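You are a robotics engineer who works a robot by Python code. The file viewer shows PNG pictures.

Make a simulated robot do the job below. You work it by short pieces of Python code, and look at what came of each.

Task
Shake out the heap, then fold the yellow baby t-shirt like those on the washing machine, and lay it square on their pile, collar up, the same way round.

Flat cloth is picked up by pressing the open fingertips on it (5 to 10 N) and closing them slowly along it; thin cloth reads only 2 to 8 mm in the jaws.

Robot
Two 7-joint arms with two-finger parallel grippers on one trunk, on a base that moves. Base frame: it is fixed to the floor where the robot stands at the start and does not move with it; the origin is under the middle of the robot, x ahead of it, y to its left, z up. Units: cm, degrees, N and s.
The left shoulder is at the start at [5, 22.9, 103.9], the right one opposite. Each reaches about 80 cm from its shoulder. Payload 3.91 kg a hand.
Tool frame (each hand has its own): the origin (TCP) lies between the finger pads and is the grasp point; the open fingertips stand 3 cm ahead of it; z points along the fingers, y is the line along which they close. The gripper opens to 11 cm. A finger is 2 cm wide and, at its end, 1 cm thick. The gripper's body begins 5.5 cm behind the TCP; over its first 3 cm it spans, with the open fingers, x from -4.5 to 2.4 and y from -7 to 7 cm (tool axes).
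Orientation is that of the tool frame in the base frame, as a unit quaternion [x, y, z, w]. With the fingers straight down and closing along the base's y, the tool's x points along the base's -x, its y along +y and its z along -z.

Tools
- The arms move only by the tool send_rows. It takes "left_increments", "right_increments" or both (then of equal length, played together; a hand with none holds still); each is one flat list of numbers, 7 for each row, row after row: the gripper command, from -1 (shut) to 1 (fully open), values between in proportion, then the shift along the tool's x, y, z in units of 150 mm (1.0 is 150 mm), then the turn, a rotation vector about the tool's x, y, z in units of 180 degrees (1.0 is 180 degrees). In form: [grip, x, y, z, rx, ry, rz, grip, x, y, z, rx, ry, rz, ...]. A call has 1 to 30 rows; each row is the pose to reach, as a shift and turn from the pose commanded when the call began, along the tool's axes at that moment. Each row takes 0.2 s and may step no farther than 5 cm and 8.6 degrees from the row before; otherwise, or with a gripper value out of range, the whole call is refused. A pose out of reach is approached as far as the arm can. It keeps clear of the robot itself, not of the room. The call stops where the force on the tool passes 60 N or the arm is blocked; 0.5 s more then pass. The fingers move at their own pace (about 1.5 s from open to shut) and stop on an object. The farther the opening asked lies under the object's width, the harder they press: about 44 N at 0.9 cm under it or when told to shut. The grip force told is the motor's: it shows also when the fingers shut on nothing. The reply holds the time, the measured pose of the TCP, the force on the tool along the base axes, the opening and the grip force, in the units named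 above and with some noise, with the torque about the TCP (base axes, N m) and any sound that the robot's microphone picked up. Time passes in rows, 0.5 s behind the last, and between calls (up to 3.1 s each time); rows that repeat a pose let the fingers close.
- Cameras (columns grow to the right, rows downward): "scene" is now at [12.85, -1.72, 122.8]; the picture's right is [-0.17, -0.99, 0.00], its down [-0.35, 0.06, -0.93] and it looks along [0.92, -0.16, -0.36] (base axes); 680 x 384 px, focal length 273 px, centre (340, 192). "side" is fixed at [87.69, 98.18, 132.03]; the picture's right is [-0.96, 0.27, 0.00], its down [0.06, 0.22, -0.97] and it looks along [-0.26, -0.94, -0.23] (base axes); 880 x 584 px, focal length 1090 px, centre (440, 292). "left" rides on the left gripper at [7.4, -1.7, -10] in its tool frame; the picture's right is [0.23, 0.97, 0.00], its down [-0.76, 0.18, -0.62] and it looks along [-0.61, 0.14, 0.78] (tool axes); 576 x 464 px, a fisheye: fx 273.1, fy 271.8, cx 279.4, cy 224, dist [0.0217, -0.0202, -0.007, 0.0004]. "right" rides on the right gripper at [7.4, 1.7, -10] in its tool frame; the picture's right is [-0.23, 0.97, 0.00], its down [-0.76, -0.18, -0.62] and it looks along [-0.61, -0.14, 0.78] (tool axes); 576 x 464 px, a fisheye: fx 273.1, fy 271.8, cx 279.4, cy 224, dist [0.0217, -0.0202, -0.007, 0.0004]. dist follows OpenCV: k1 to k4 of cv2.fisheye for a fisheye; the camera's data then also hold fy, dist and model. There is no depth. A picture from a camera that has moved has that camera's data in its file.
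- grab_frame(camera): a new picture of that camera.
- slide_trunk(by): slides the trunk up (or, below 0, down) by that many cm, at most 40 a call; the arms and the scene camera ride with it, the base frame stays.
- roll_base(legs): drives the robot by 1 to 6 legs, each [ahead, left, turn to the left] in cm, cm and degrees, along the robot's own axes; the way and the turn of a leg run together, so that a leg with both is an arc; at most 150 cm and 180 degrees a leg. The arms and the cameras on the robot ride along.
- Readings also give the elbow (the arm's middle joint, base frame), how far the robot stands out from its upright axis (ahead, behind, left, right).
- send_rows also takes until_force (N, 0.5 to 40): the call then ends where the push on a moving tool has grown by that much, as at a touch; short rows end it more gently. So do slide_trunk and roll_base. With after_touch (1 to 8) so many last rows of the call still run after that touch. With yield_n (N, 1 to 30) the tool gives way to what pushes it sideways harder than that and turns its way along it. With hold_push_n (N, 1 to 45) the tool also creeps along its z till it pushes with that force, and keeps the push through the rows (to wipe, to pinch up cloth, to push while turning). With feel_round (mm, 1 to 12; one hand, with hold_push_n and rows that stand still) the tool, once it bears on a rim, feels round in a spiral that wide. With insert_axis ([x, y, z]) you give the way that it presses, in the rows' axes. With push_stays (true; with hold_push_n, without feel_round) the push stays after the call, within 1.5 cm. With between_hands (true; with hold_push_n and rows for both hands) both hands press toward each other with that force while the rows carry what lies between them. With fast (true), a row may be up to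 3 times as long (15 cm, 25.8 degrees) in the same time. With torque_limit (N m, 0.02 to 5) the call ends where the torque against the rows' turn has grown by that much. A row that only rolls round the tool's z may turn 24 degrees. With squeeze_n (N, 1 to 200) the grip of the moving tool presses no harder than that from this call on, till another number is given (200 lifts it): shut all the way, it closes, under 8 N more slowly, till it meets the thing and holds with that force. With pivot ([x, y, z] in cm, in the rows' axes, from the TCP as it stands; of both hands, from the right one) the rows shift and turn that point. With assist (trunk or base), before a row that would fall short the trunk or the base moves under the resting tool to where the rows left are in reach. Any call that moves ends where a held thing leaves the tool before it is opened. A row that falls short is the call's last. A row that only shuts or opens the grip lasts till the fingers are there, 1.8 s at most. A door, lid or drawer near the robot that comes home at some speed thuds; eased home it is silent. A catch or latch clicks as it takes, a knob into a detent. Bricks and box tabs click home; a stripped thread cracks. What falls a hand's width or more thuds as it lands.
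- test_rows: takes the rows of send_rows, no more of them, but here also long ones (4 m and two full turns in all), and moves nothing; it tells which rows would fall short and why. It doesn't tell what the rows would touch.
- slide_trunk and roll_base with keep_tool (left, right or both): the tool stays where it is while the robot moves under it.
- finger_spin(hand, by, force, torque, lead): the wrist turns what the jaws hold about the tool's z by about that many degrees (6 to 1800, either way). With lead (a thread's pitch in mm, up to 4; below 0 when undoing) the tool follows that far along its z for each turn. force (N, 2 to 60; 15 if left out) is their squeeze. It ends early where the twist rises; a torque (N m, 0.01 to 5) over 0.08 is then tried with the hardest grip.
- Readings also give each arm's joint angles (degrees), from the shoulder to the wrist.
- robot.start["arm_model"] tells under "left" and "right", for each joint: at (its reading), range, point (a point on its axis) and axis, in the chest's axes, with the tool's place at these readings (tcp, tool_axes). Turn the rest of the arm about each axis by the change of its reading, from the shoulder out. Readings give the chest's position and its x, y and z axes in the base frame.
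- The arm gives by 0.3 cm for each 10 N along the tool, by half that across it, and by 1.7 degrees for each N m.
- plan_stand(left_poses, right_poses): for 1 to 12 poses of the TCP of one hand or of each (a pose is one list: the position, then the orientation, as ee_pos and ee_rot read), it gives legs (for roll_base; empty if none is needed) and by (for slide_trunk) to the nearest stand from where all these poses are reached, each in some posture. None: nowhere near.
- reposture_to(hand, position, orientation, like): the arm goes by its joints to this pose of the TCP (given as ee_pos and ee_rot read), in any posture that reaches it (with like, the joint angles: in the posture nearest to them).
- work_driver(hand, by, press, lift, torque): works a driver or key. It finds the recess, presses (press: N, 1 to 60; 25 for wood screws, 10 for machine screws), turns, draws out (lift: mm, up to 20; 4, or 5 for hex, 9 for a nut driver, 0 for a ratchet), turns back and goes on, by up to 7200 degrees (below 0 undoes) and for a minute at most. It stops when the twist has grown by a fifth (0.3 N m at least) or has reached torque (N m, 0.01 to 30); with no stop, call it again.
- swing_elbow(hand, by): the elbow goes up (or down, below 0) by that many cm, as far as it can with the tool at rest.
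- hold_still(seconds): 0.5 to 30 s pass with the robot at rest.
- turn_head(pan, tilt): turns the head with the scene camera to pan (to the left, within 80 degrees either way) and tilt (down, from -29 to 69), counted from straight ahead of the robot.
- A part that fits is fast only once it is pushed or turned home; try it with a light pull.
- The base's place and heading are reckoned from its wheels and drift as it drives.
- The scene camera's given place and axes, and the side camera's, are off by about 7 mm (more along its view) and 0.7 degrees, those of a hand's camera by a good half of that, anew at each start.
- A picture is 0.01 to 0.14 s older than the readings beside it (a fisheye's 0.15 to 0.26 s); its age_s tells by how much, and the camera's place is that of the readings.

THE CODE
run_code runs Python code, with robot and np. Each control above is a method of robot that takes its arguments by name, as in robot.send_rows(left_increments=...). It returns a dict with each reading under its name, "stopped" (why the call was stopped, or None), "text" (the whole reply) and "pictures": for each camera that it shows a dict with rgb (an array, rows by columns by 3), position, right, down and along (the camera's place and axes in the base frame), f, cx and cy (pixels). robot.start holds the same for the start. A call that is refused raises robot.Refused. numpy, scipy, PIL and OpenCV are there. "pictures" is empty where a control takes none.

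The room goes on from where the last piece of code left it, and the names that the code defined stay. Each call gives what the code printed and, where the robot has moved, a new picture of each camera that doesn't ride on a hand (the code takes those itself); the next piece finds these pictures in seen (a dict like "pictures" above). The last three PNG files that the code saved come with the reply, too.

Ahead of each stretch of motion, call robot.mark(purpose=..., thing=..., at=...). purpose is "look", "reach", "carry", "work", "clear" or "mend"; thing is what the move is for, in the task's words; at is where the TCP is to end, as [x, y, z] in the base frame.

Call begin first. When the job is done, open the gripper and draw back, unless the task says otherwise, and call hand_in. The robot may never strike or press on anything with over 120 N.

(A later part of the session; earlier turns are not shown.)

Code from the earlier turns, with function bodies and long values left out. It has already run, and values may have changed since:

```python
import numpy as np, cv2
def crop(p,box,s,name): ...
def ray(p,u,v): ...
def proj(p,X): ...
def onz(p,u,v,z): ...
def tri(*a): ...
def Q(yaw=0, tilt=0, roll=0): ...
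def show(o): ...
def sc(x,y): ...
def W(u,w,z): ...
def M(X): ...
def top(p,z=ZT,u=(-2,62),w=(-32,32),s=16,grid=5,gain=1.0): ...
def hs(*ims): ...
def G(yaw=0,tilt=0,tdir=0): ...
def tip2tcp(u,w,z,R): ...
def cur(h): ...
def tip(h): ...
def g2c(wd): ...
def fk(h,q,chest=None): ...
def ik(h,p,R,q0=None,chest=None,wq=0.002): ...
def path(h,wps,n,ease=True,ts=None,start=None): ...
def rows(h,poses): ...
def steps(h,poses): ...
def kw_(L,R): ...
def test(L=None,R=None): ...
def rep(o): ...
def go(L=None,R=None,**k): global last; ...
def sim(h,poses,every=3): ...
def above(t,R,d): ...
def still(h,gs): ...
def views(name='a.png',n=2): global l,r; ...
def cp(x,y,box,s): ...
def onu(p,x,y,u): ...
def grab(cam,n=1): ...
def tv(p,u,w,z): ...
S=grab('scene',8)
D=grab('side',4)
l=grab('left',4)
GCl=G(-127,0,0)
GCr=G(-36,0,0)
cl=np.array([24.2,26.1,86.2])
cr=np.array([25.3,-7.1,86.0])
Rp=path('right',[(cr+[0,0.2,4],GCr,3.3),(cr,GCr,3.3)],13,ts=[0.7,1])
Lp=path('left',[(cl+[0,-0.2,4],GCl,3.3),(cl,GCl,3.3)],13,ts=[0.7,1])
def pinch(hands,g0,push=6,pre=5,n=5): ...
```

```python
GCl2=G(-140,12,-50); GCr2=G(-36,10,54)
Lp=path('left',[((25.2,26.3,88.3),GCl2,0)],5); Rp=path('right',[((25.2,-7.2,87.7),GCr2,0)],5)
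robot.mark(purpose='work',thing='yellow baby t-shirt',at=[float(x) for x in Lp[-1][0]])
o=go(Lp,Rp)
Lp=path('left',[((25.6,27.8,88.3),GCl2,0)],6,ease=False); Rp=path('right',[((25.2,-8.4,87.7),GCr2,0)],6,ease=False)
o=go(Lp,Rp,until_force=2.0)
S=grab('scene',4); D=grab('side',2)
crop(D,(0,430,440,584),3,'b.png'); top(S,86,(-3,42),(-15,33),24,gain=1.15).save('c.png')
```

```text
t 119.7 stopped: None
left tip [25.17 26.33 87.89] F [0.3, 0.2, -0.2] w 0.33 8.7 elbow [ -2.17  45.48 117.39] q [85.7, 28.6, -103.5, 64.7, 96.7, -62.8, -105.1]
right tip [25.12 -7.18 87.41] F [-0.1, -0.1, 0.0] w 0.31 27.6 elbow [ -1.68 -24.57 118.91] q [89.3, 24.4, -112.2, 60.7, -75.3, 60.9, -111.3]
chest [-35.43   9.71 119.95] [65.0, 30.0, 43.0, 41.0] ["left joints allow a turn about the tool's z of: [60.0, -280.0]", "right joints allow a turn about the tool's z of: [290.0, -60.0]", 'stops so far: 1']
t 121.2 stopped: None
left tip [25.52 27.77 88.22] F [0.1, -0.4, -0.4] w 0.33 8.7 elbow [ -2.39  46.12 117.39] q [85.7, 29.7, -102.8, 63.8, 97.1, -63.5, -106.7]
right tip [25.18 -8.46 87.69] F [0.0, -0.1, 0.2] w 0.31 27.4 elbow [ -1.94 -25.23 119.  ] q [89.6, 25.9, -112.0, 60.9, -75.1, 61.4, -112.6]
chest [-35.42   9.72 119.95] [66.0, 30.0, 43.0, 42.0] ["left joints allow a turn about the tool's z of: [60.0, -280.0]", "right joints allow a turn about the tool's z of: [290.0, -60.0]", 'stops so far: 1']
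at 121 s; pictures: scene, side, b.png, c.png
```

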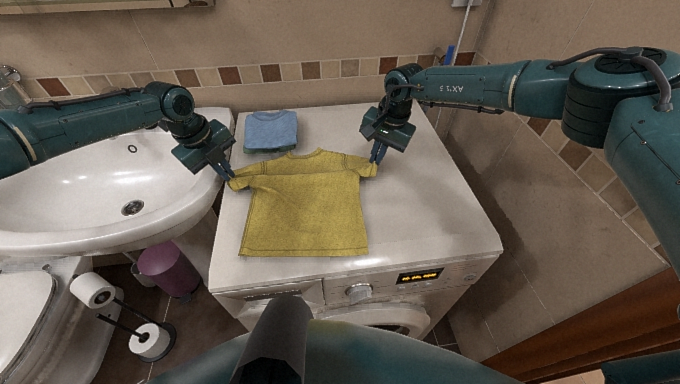

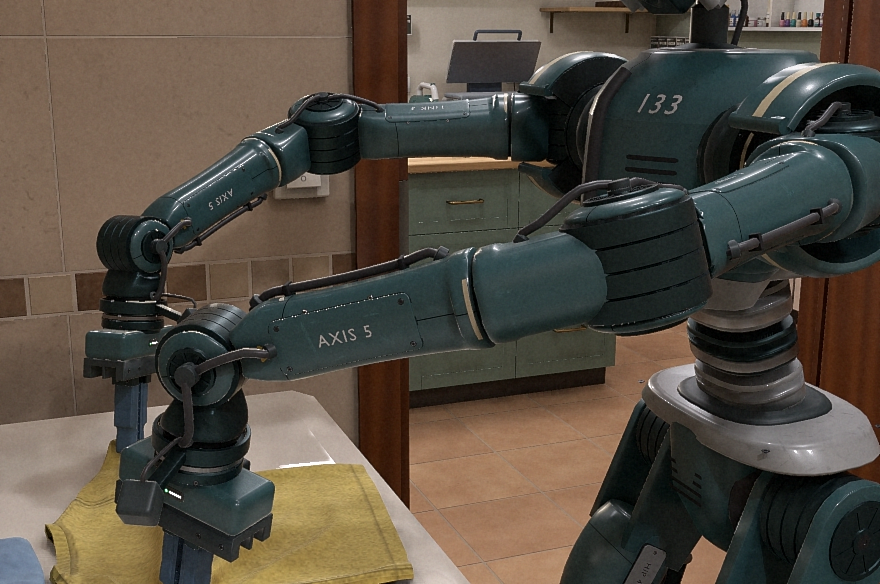

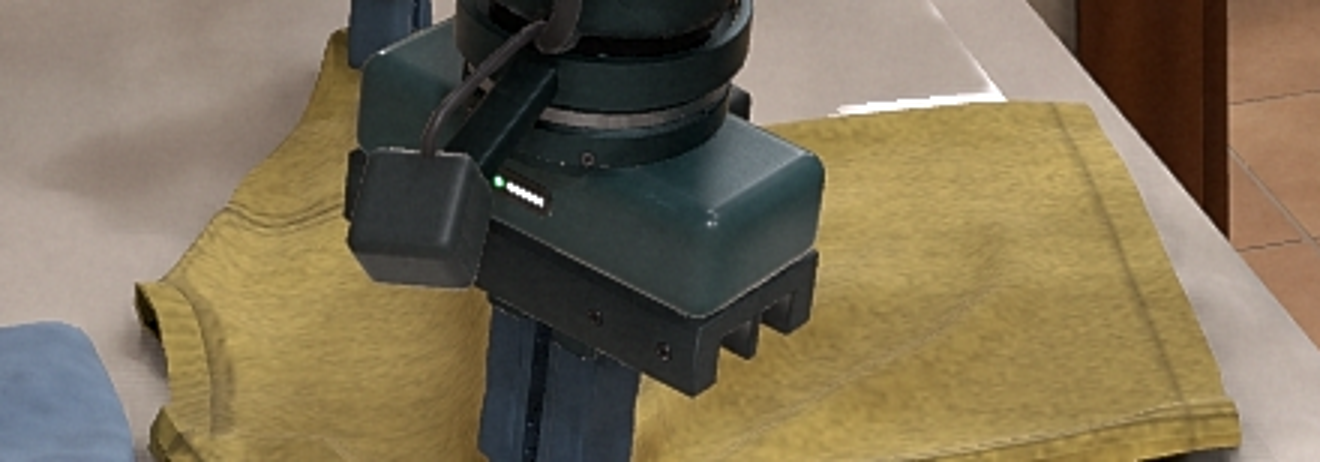

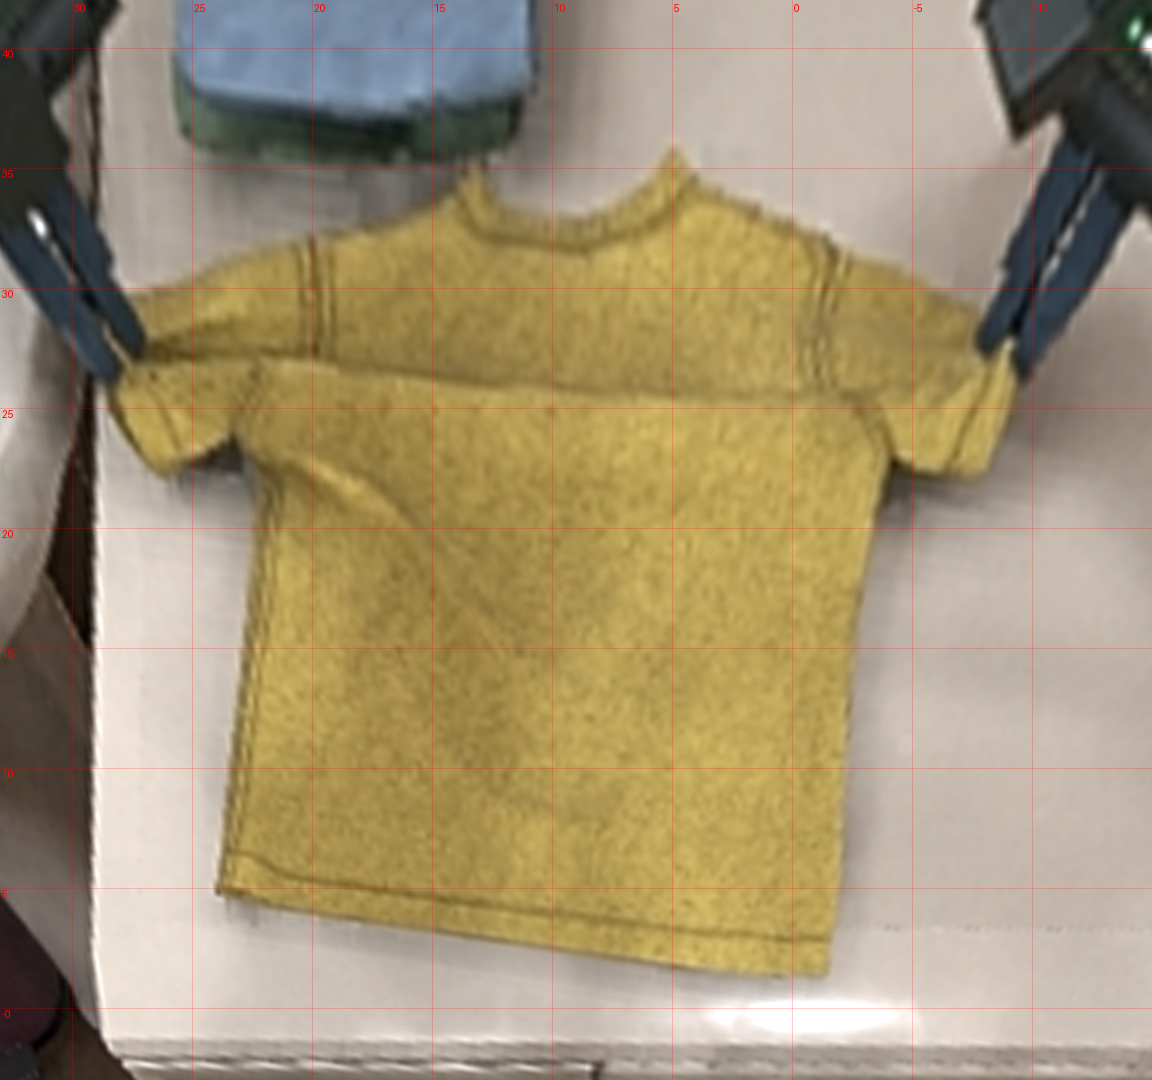

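```python
GFr=G(10,22,-35); GCl3=G(-140,32,-70)
Rw=[((25.2,-4,92),G(-28,8,30),0),((25.3,3,93.8),G(-12,12,-15),0),((25.3,9,90.8),G(3,19,-32),0),((25.3,11.7,86.9),GFr,0)]
Rp=path('right',Rw,16,ts=[0.25,0.52,0.78,1])
Lp=path('left',[((25.6,27.0,86.9),GCl3,0),((25.6,27.0,86.9),GCl3,0)],16,ts=[0.45,1])
test(Lp,Rp); sim('right',Rp,4)
```

```text
steps (np.float64(0.4), np.float64(3.6)) (np.float64(2.3), np.float64(5.4))
every row is in reach
right 3 err 0.00 [  94.   22. -113.   63.  -77.   65. -112.] elbow [ -1.26 -23.4  121.26] wrist [ 22.67  -7.18 113.02]
right 7 err 0.00 [  98.    9. -115.   62.  -82.   68. -116.] elbow [  0.13 -16.61 123.22] wrist [ 21.04   3.5  115.35]
right 11 err 0.00 [  93.   -7. -119.   49.  -88.   69. -125.] elbow [ -0.01  -7.71 120.54] wrist [ 19.13  13.44 111.07]
right 15 err 0.00 [  87.  -15. -122.   40.  -90.   68. -131.] elbow [ -1.01  -4.   117.46] wrist [ 18.55  16.43 107.3 ]
at 121 s; pictures: scene, side
```

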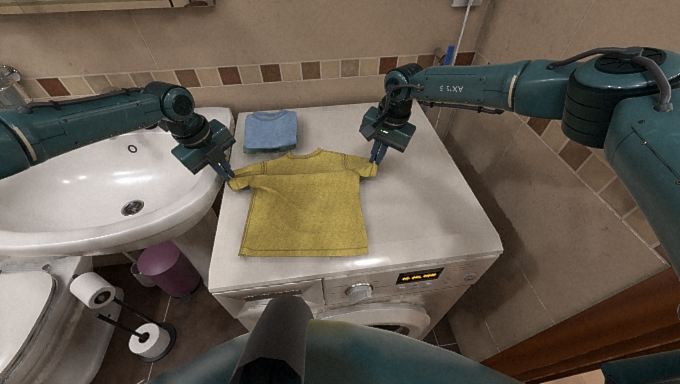

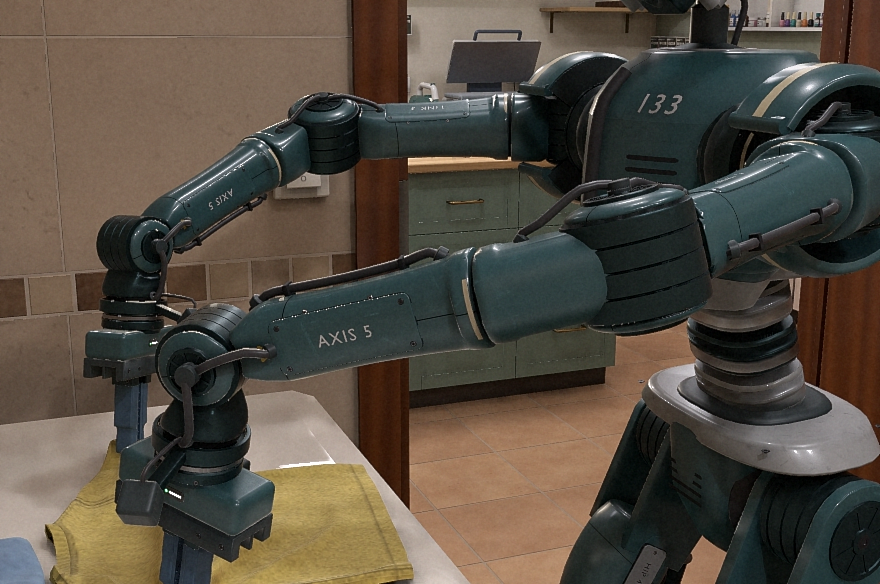

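```python
robot.mark(purpose='work',thing='yellow baby t-shirt',at=[float(x) for x in Rp[-1][0]])
o=go(Lp,Rp)
S=grab('scene',4); D=grab('side',2); r=grab('right',2)
crop(D,(0,430,440,584),3,'b.png'); top(S,86,(-3,42),(-15,33),24,gain=1.15).save('c.png'); crop(r,(60,0,500,280),3,'a.png')
```

```text
t 124.9 stopped: None
left tip [25.64 27.06 86.94] F [-0.1, 0.0, -0.3] w 0.33 9.3 elbow [ -4.95  49.49 113.71] q [76.5, 37.1, -93.6, 63.4, 111.6, -52.9, -123.9]
right tip [25.3  11.72 86.88] F [0.1, 0.0, 0.3] w 0.3 27.0 elbow [ -0.95  -4.3  117.3 ] q [87.0, -13.8, -120.2, 40.4, -92.2, 68.7, -130.8]
chest [-35.42   9.71 119.86] [65.0, 30.0, 46.0, 30.0] ["left joints allow a turn about the tool's z of: [50.0, -320.0]", "right joints allow a turn about the tool's z of: [300.0, -40.0]", 'stops so far: 1']
at 125 s; pictures: scene, side, b.png, c.png, a.png
```

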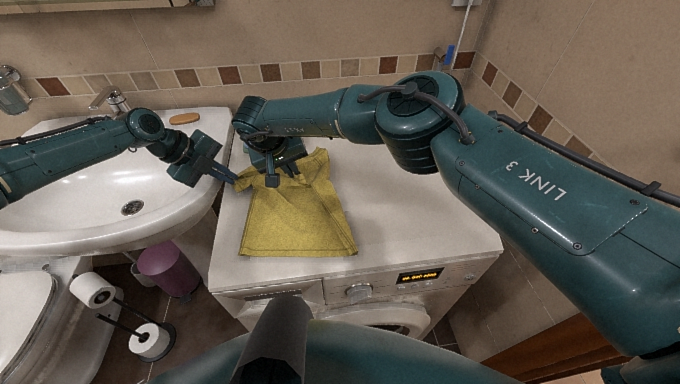

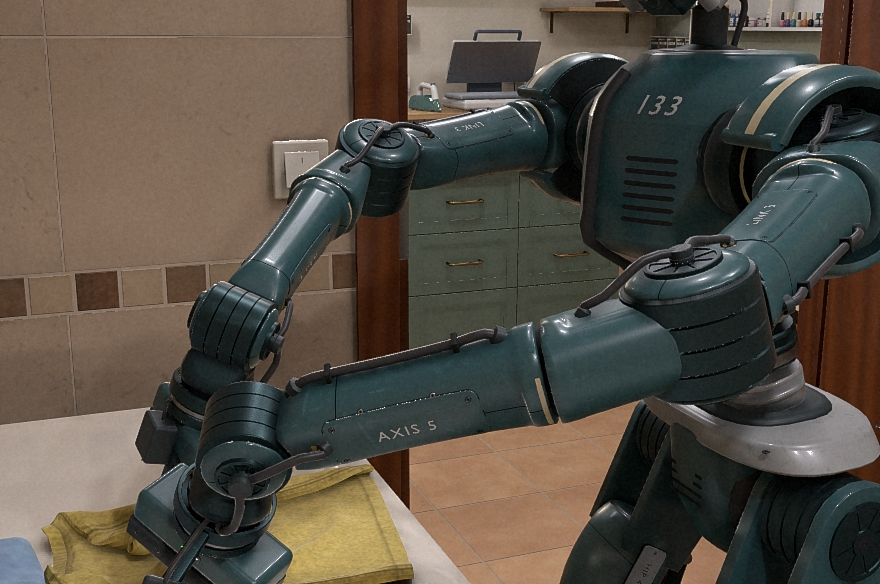

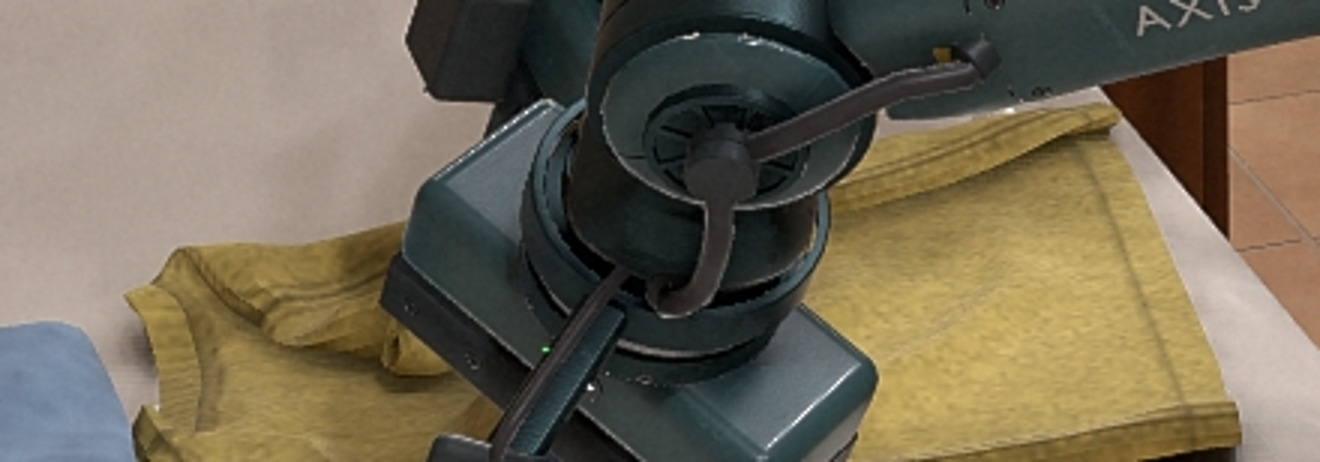

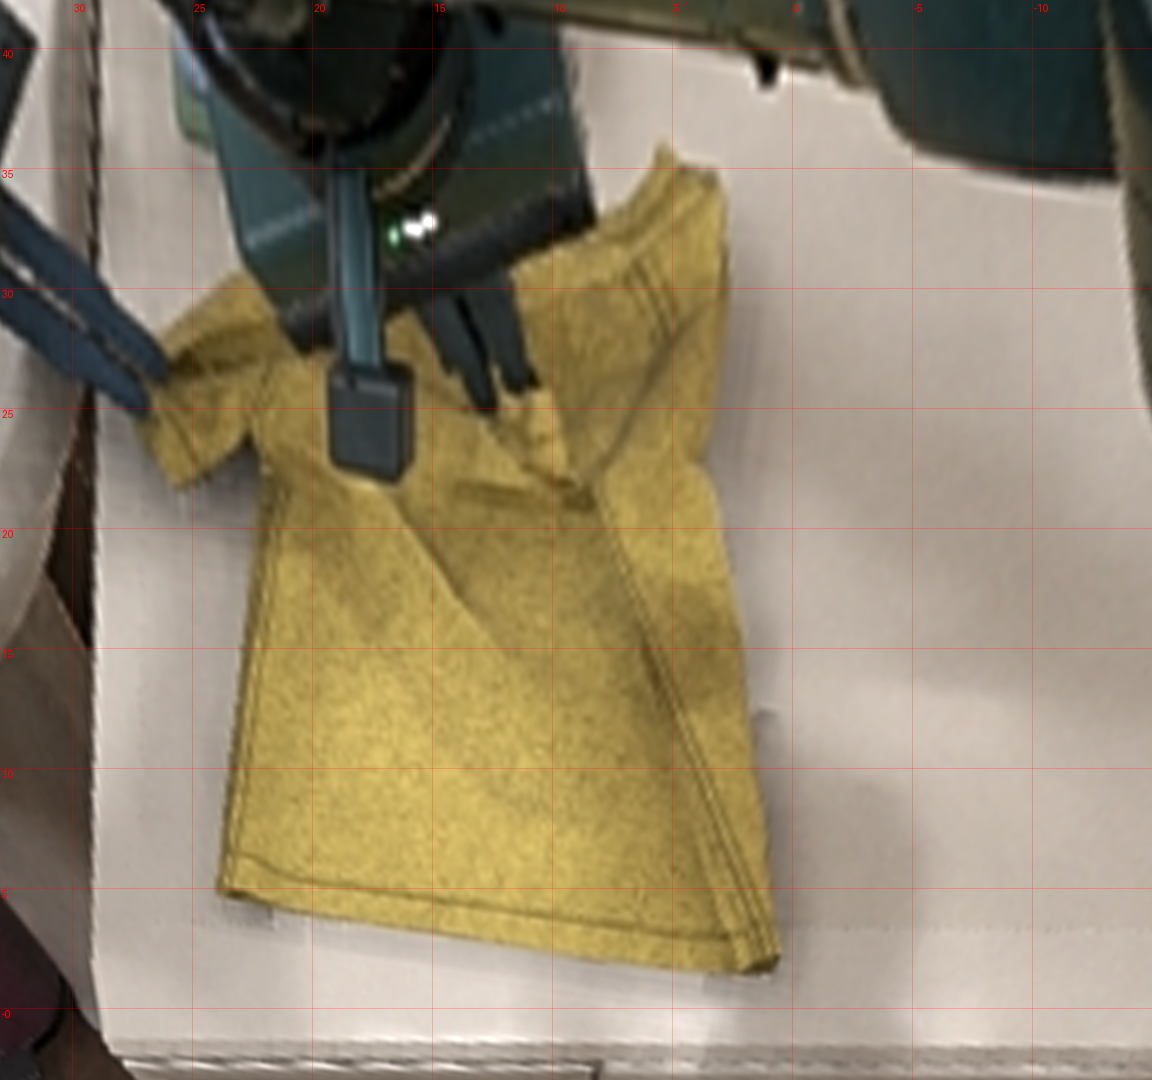

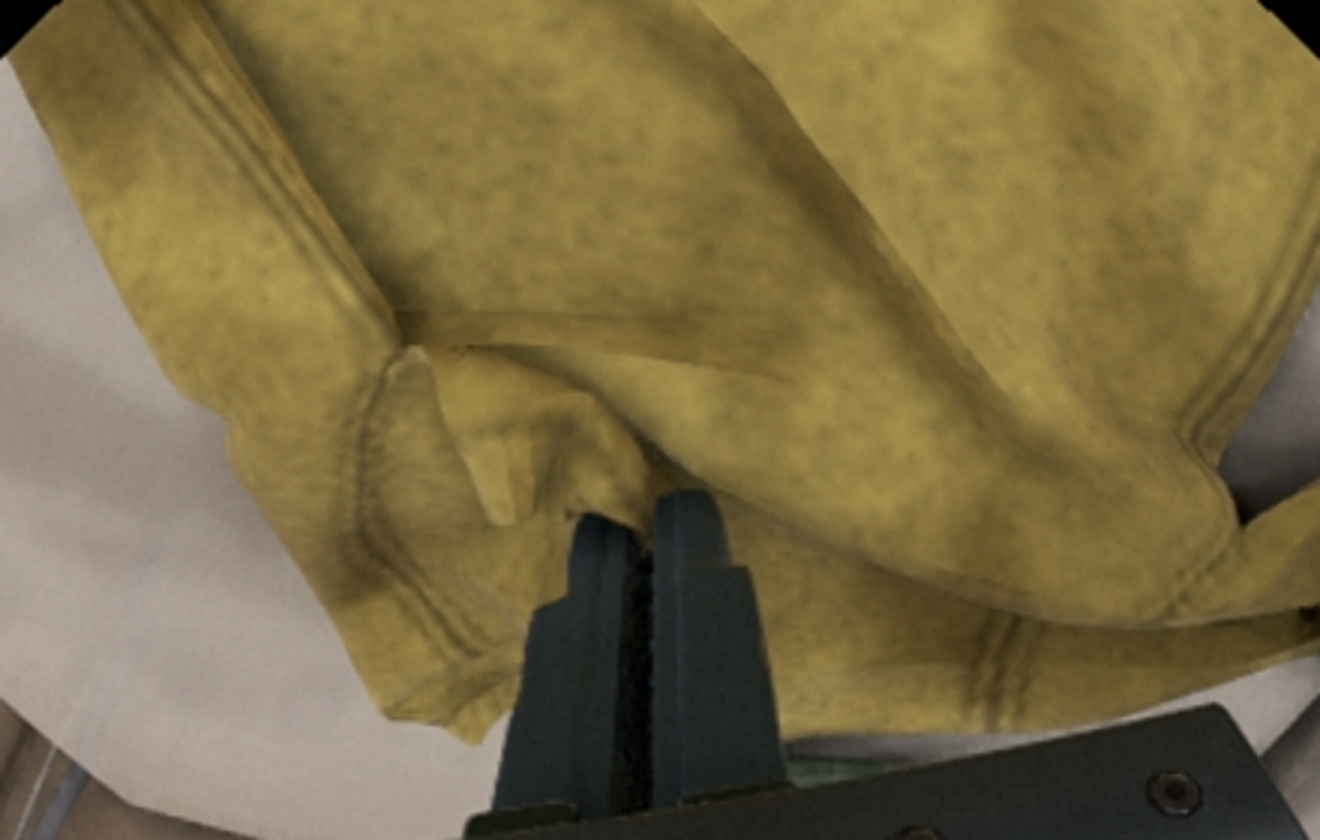

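```python
Rp=path('right',[((25.4,10.0,86.7),GFr,0)],4)
Rp+=path('right',[((25.4,10.0,86.9),GFr,2.4),((24.2,10.2,90.5),GFr,2.6),((8,-3,97),G(0,8,60),3.0)],14,ts=[0.25,0.45,1],start=Rp[-1])
test(None,Rp)
robot.mark(purpose='clear',thing='yellow baby t-shirt',at=[float(x) for x in Rp[-1][0]])
o=go(None,Rp)
S=grab('scene',4); D=grab('side',2); r=grab('right',2)
crop(D,(0,430,440,584),3,'b.png'); top(S,86,(-3,42),(-15,33),24,gain=1.15).save('c.png'); top(r,86,(-3,42),(-15,33),24,gain=1.15).save('a.png')
```

```text
steps None (np.float64(4.5), np.float64(4.3))
every row is in reach
t 129.4 stopped: None
left tip [25.64 27.08 86.92] F [-0.2, -0.2, -0.6] w 0.33 8.4 elbow [ -4.95  49.49 113.71] q [76.5, 37.1, -93.6, 63.3, 111.7, -52.9, -124.0]
right tip [ 7.97 -3.02 97.06] F [-0.1, -0.3, 0.3] w 2.81 0.0 elbow [ -6.53 -31.48 127.29] q [109.1, 38.9, -115.2, 111.3, -81.6, 65.0, -112.8]
chest [-35.41   9.7  119.87] [65.0, 30.0, 46.0, 48.0] ["right joints allow a turn about the tool's z of: [290.0, -60.0]", 'stops so far: 1']
at 129 s; pictures: scene, side, b.png, c.png, a.png
```

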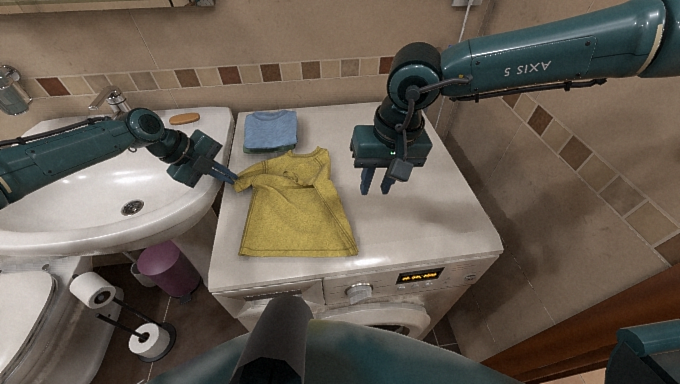

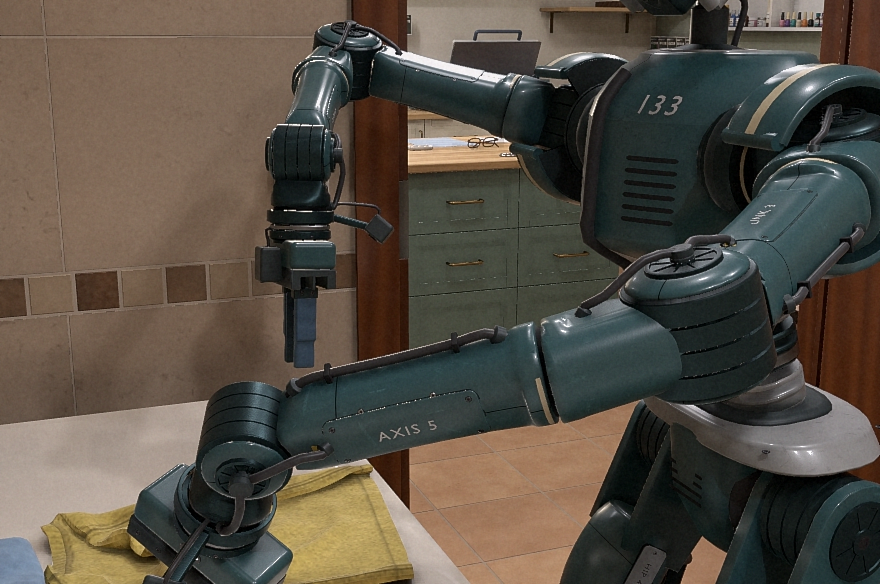

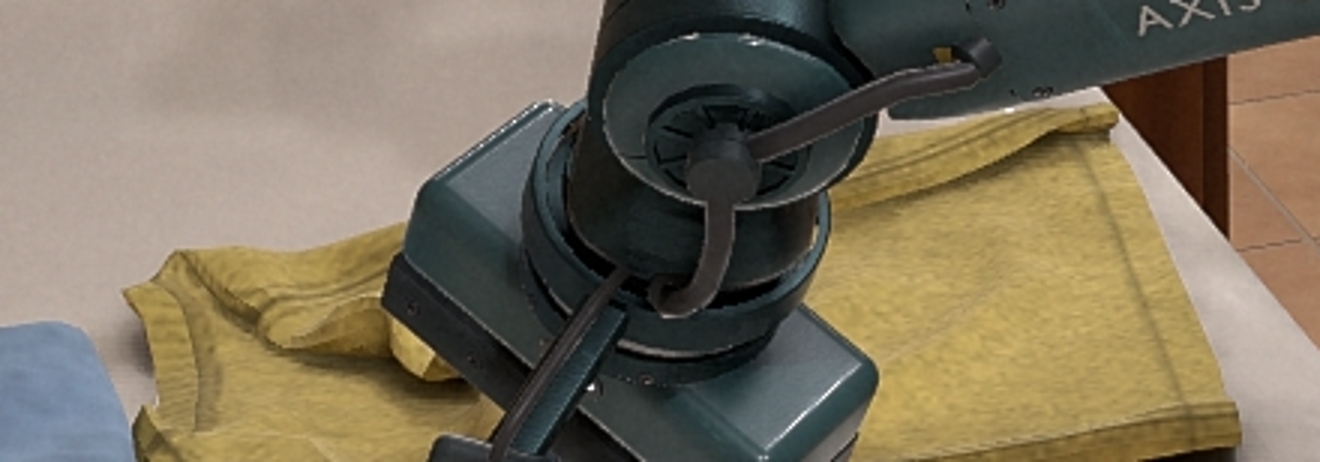

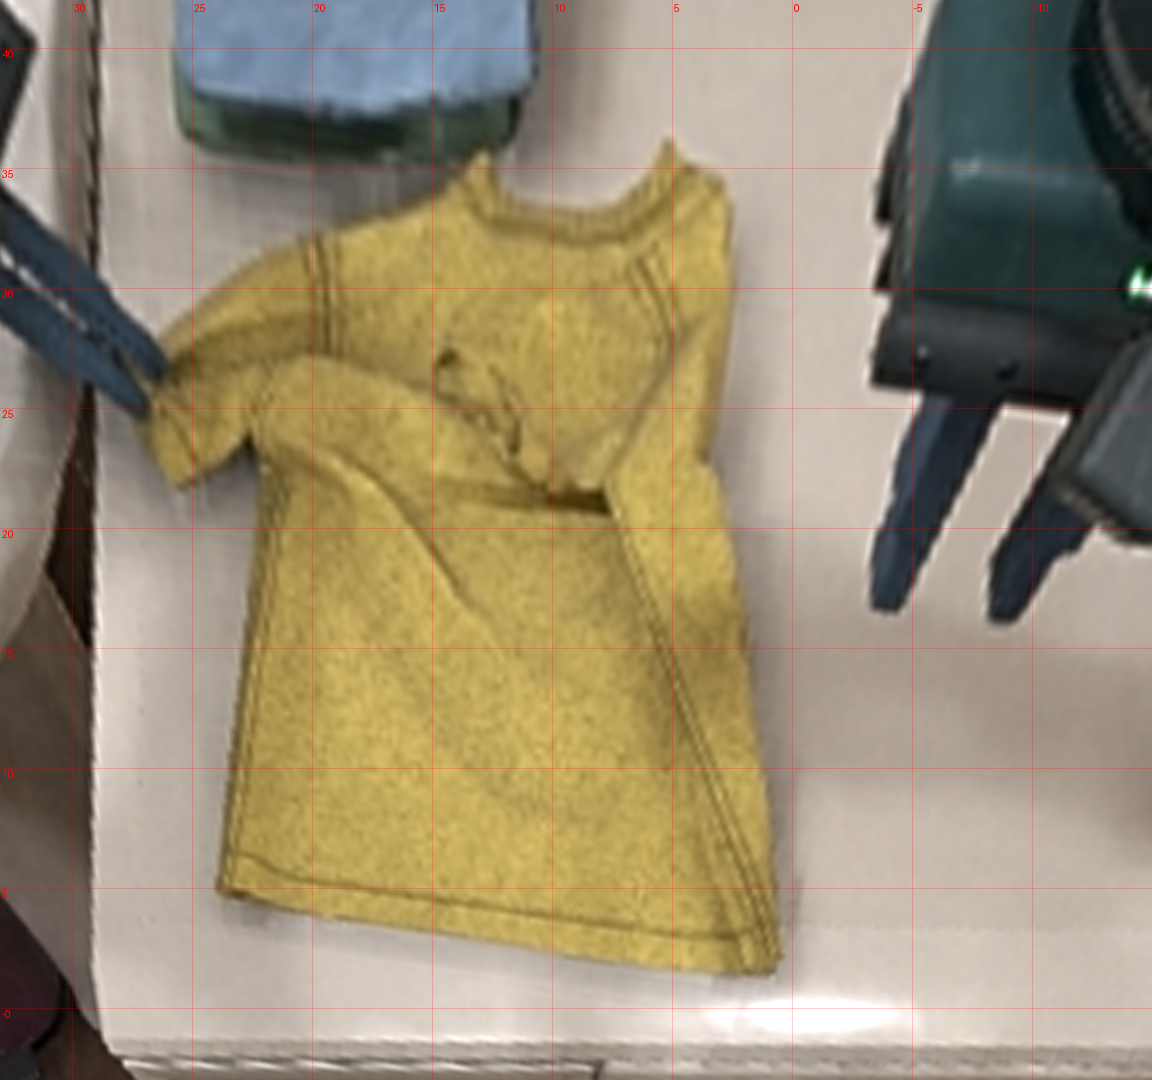

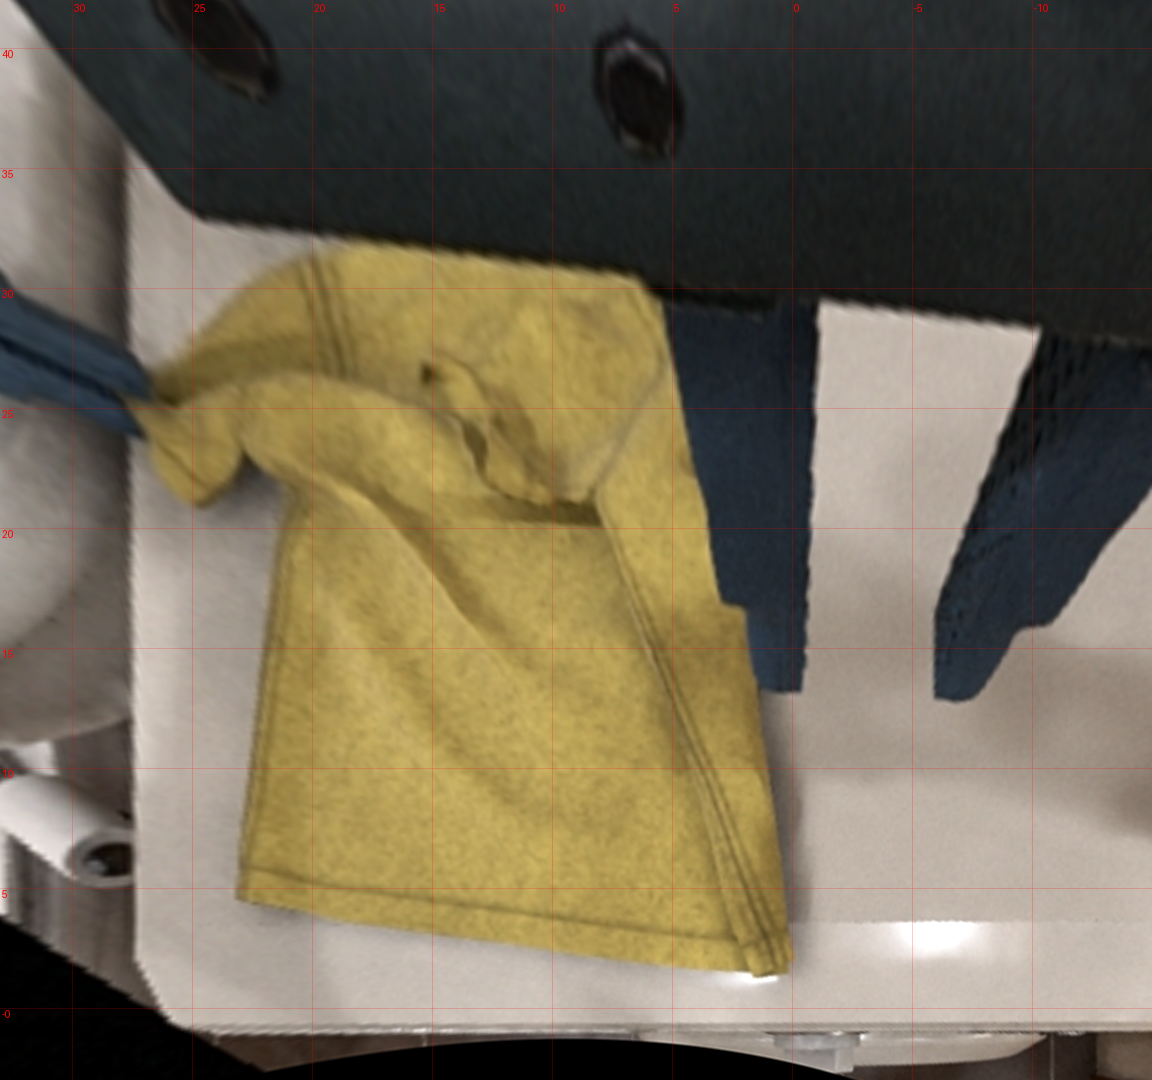

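```python
GFl=G(-185,22,35)
Lw=[((25.2,23.5,91.3),G(-150,20,-60),0),((24.7,17,93.2),G(-165,12,0),0),((24.3,12.2,91.2),G(-178,18,30),0),((24.0,10.2,88.0),GFl,0)]
Lp=path('left',Lw,16,ts=[0.27,0.55,0.8,1])
test(Lp); sim('left',Lp,8)
robot.mark(purpose='work',thing='yellow baby t-shirt',at=[float(x) for x in Lp[-1][0]])
o=go(Lp)
S=grab('scene',4); D=grab('side',2); l=grab('left',2)
crop(D,(0,430,440,584),3,'b.png'); top(S,86,(-3,42),(-15,33),24,gain=1.15).save('c.png'); top(l,86.5,(10,42),(-5,28),28,gain=1.15).save('a.png')
```

```text
steps (np.float64(2.3), np.float64(6.7)) None
every row is in reach
left 7 err 0.00 [  93.   18. -106.   68.   92.  -67. -111.] elbow [ -0.17  40.21 121.07] wrist [ 20.47  19.31 114.65]
left 15 err 0.00 [  90.   -4. -116.   55.   82.  -71. -119.] elbow [  0.48  28.19 118.76] wrist [ 17.25   5.48 108.4 ]
t 132.8 stopped: None
left tip [23.92 10.14 88.04] F [0.0, 0.4, 0.0] w 0.33 8.9 elbow [  0.47  28.43 118.4 ] q [88.9, -4.0, -114.1, 55.7, 80.1, -72.3, -119.5]
right tip [ 8.   -3.03 97.07] F [-0.1, -0.3, 0.5] w 2.81 0.0 elbow [ -6.53 -31.41 127.29] q [109.2, 38.8, -115.1, 111.1, -81.5, 65.2, -112.8]
chest [-35.42   9.7  119.84] [64.0, 30.0, 30.0, 48.0] ["left joints allow a turn about the tool's z of: [50.0, -300.0]", 'stops so far: 1']
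at 133 s; pictures: scene, side, b.png, c.png, a.png
```

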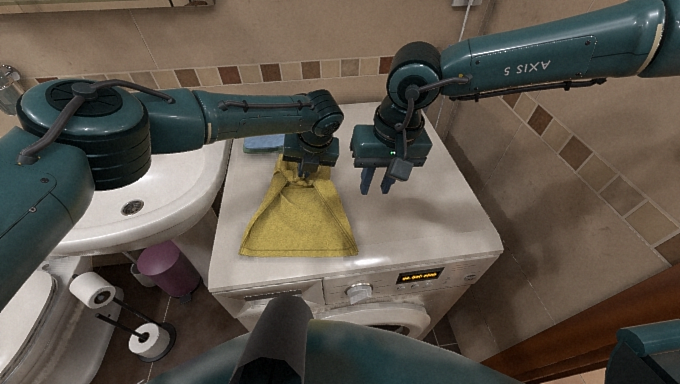

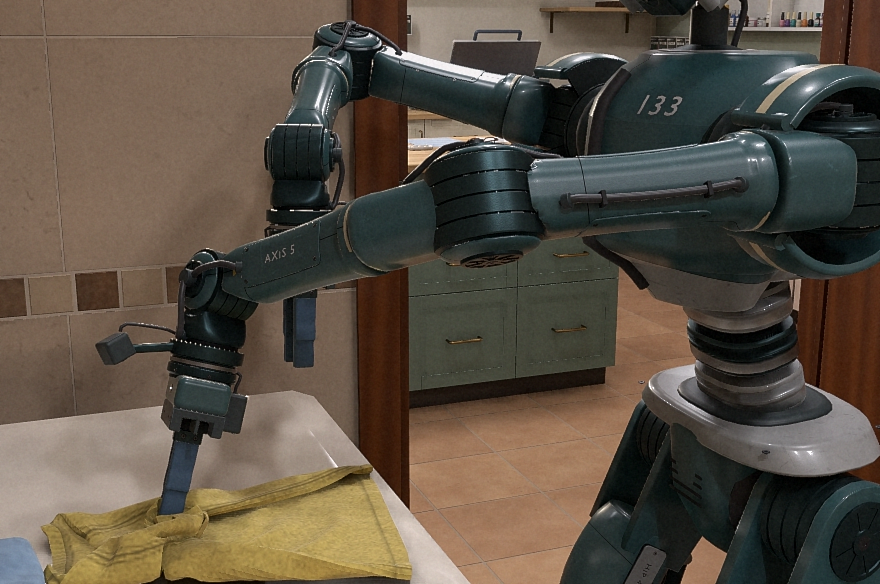

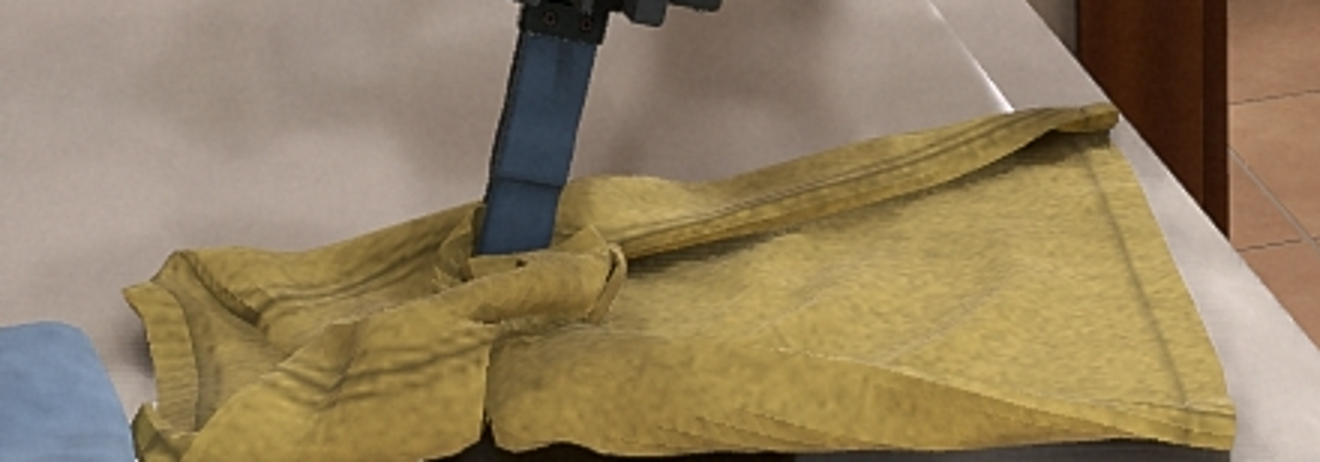

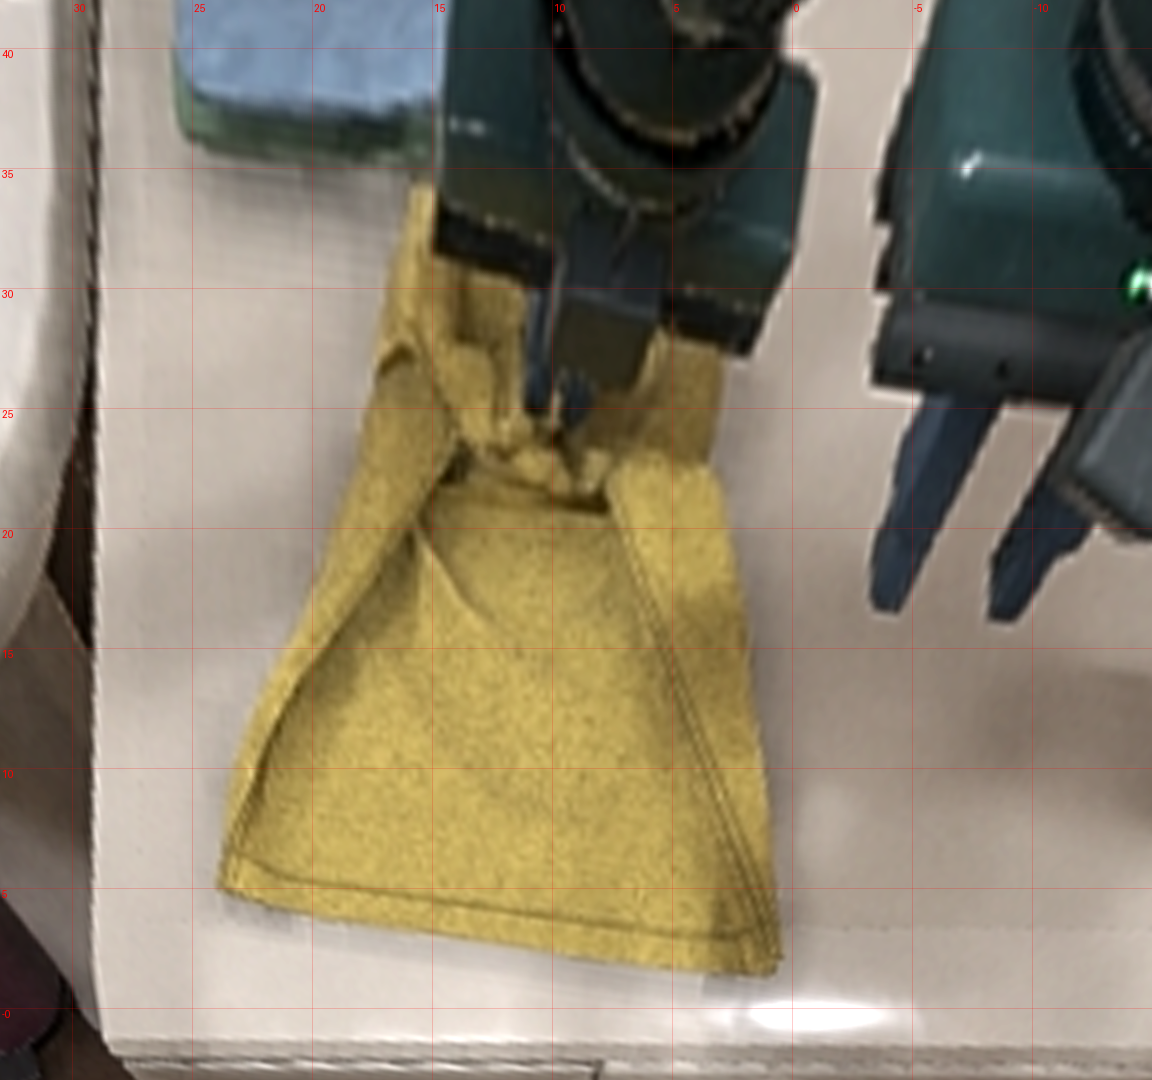

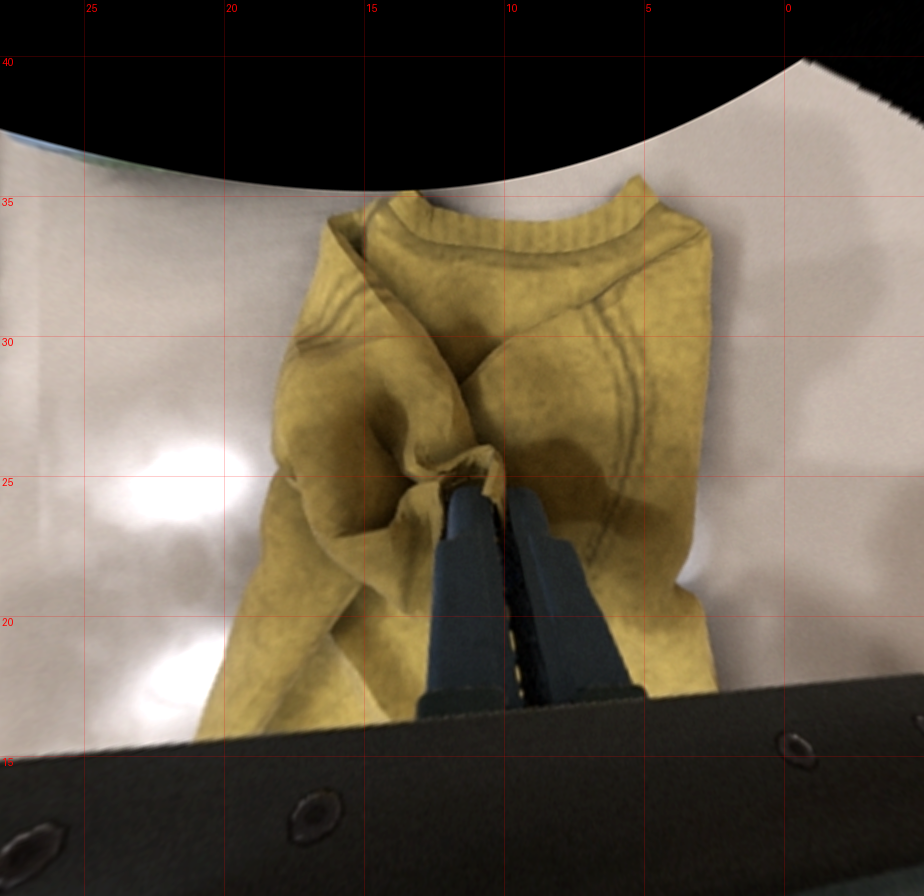

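```python
Lp=path('left',[((25.0,9.1,87.7),GFl,0)],4)
GHl=G(-184,0,0); GHr=G(-8,0,0)
Lp+=path('left',[((25.0,8.9,87.9),GFl,2.4),((24,9,91.5),GFl,2.6),((16,17,96),G(-184,8,10),2.8),((7,22.6,92),GHl,2.8)],17,ts=[0.22,0.38,0.7,1],start=Lp[-1])
Rp=still('right',[3.0]*9); Rp+=path('right',[((5.2,2.4,92),GHr,2.2)],12)
test(Lp,Rp)
robot.mark(purpose='reach',thing='yellow baby t-shirt',at=[float(x) for x in Lp[-1][0]])
o=go(Lp,Rp)
S=grab('scene',4); D=grab('side',2); l=grab('left',2); r=grab('right',2)
crop(D,(0,430,440,584),3,'b.png'); top(S,86,(-3,42),(-15,33),24,gain=1.15).save('c.png')
hs(top(l,85.7,(-2,32),(4,30),28,gain=1.15),top(r,86.3,(-2,20),(-5,15),42,gain=1.15)).save('a.png')
```

```text
steps (np.float64(3.4), np.float64(3.5)) (np.float64(0.8), np.float64(1.2))
every row is in reach
t 142.3 stopped: None
left tip [ 7.03 22.68 91.91] F [0.4, 0.1, -0.1] w 2.68 0.1 elbow [ -4.1   49.11 122.7 ] q [98.0, 36.0, -110.7, 108.2, 91.1, -72.9, -113.0]
right tip [ 5.23  2.38 91.99] F [-0.3, -0.2, 0.5] w 2.2 0.1 elbow [ -2.24 -24.29 125.91] q [103.8, 23.9, -117.0, 107.2, -83.5, 66.0, -93.1]
chest [-35.42   9.71 119.79] [52.0, 30.0, 46.0, 40.0] ["left joints allow a turn about the tool's z of: [50.0, -280.0]", "right joints allow a turn about the tool's z of: [280.0, -80.0]", 'stops so far: 1']
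at 142 s; pictures: scene, side, b.png, c.png, a.png
```

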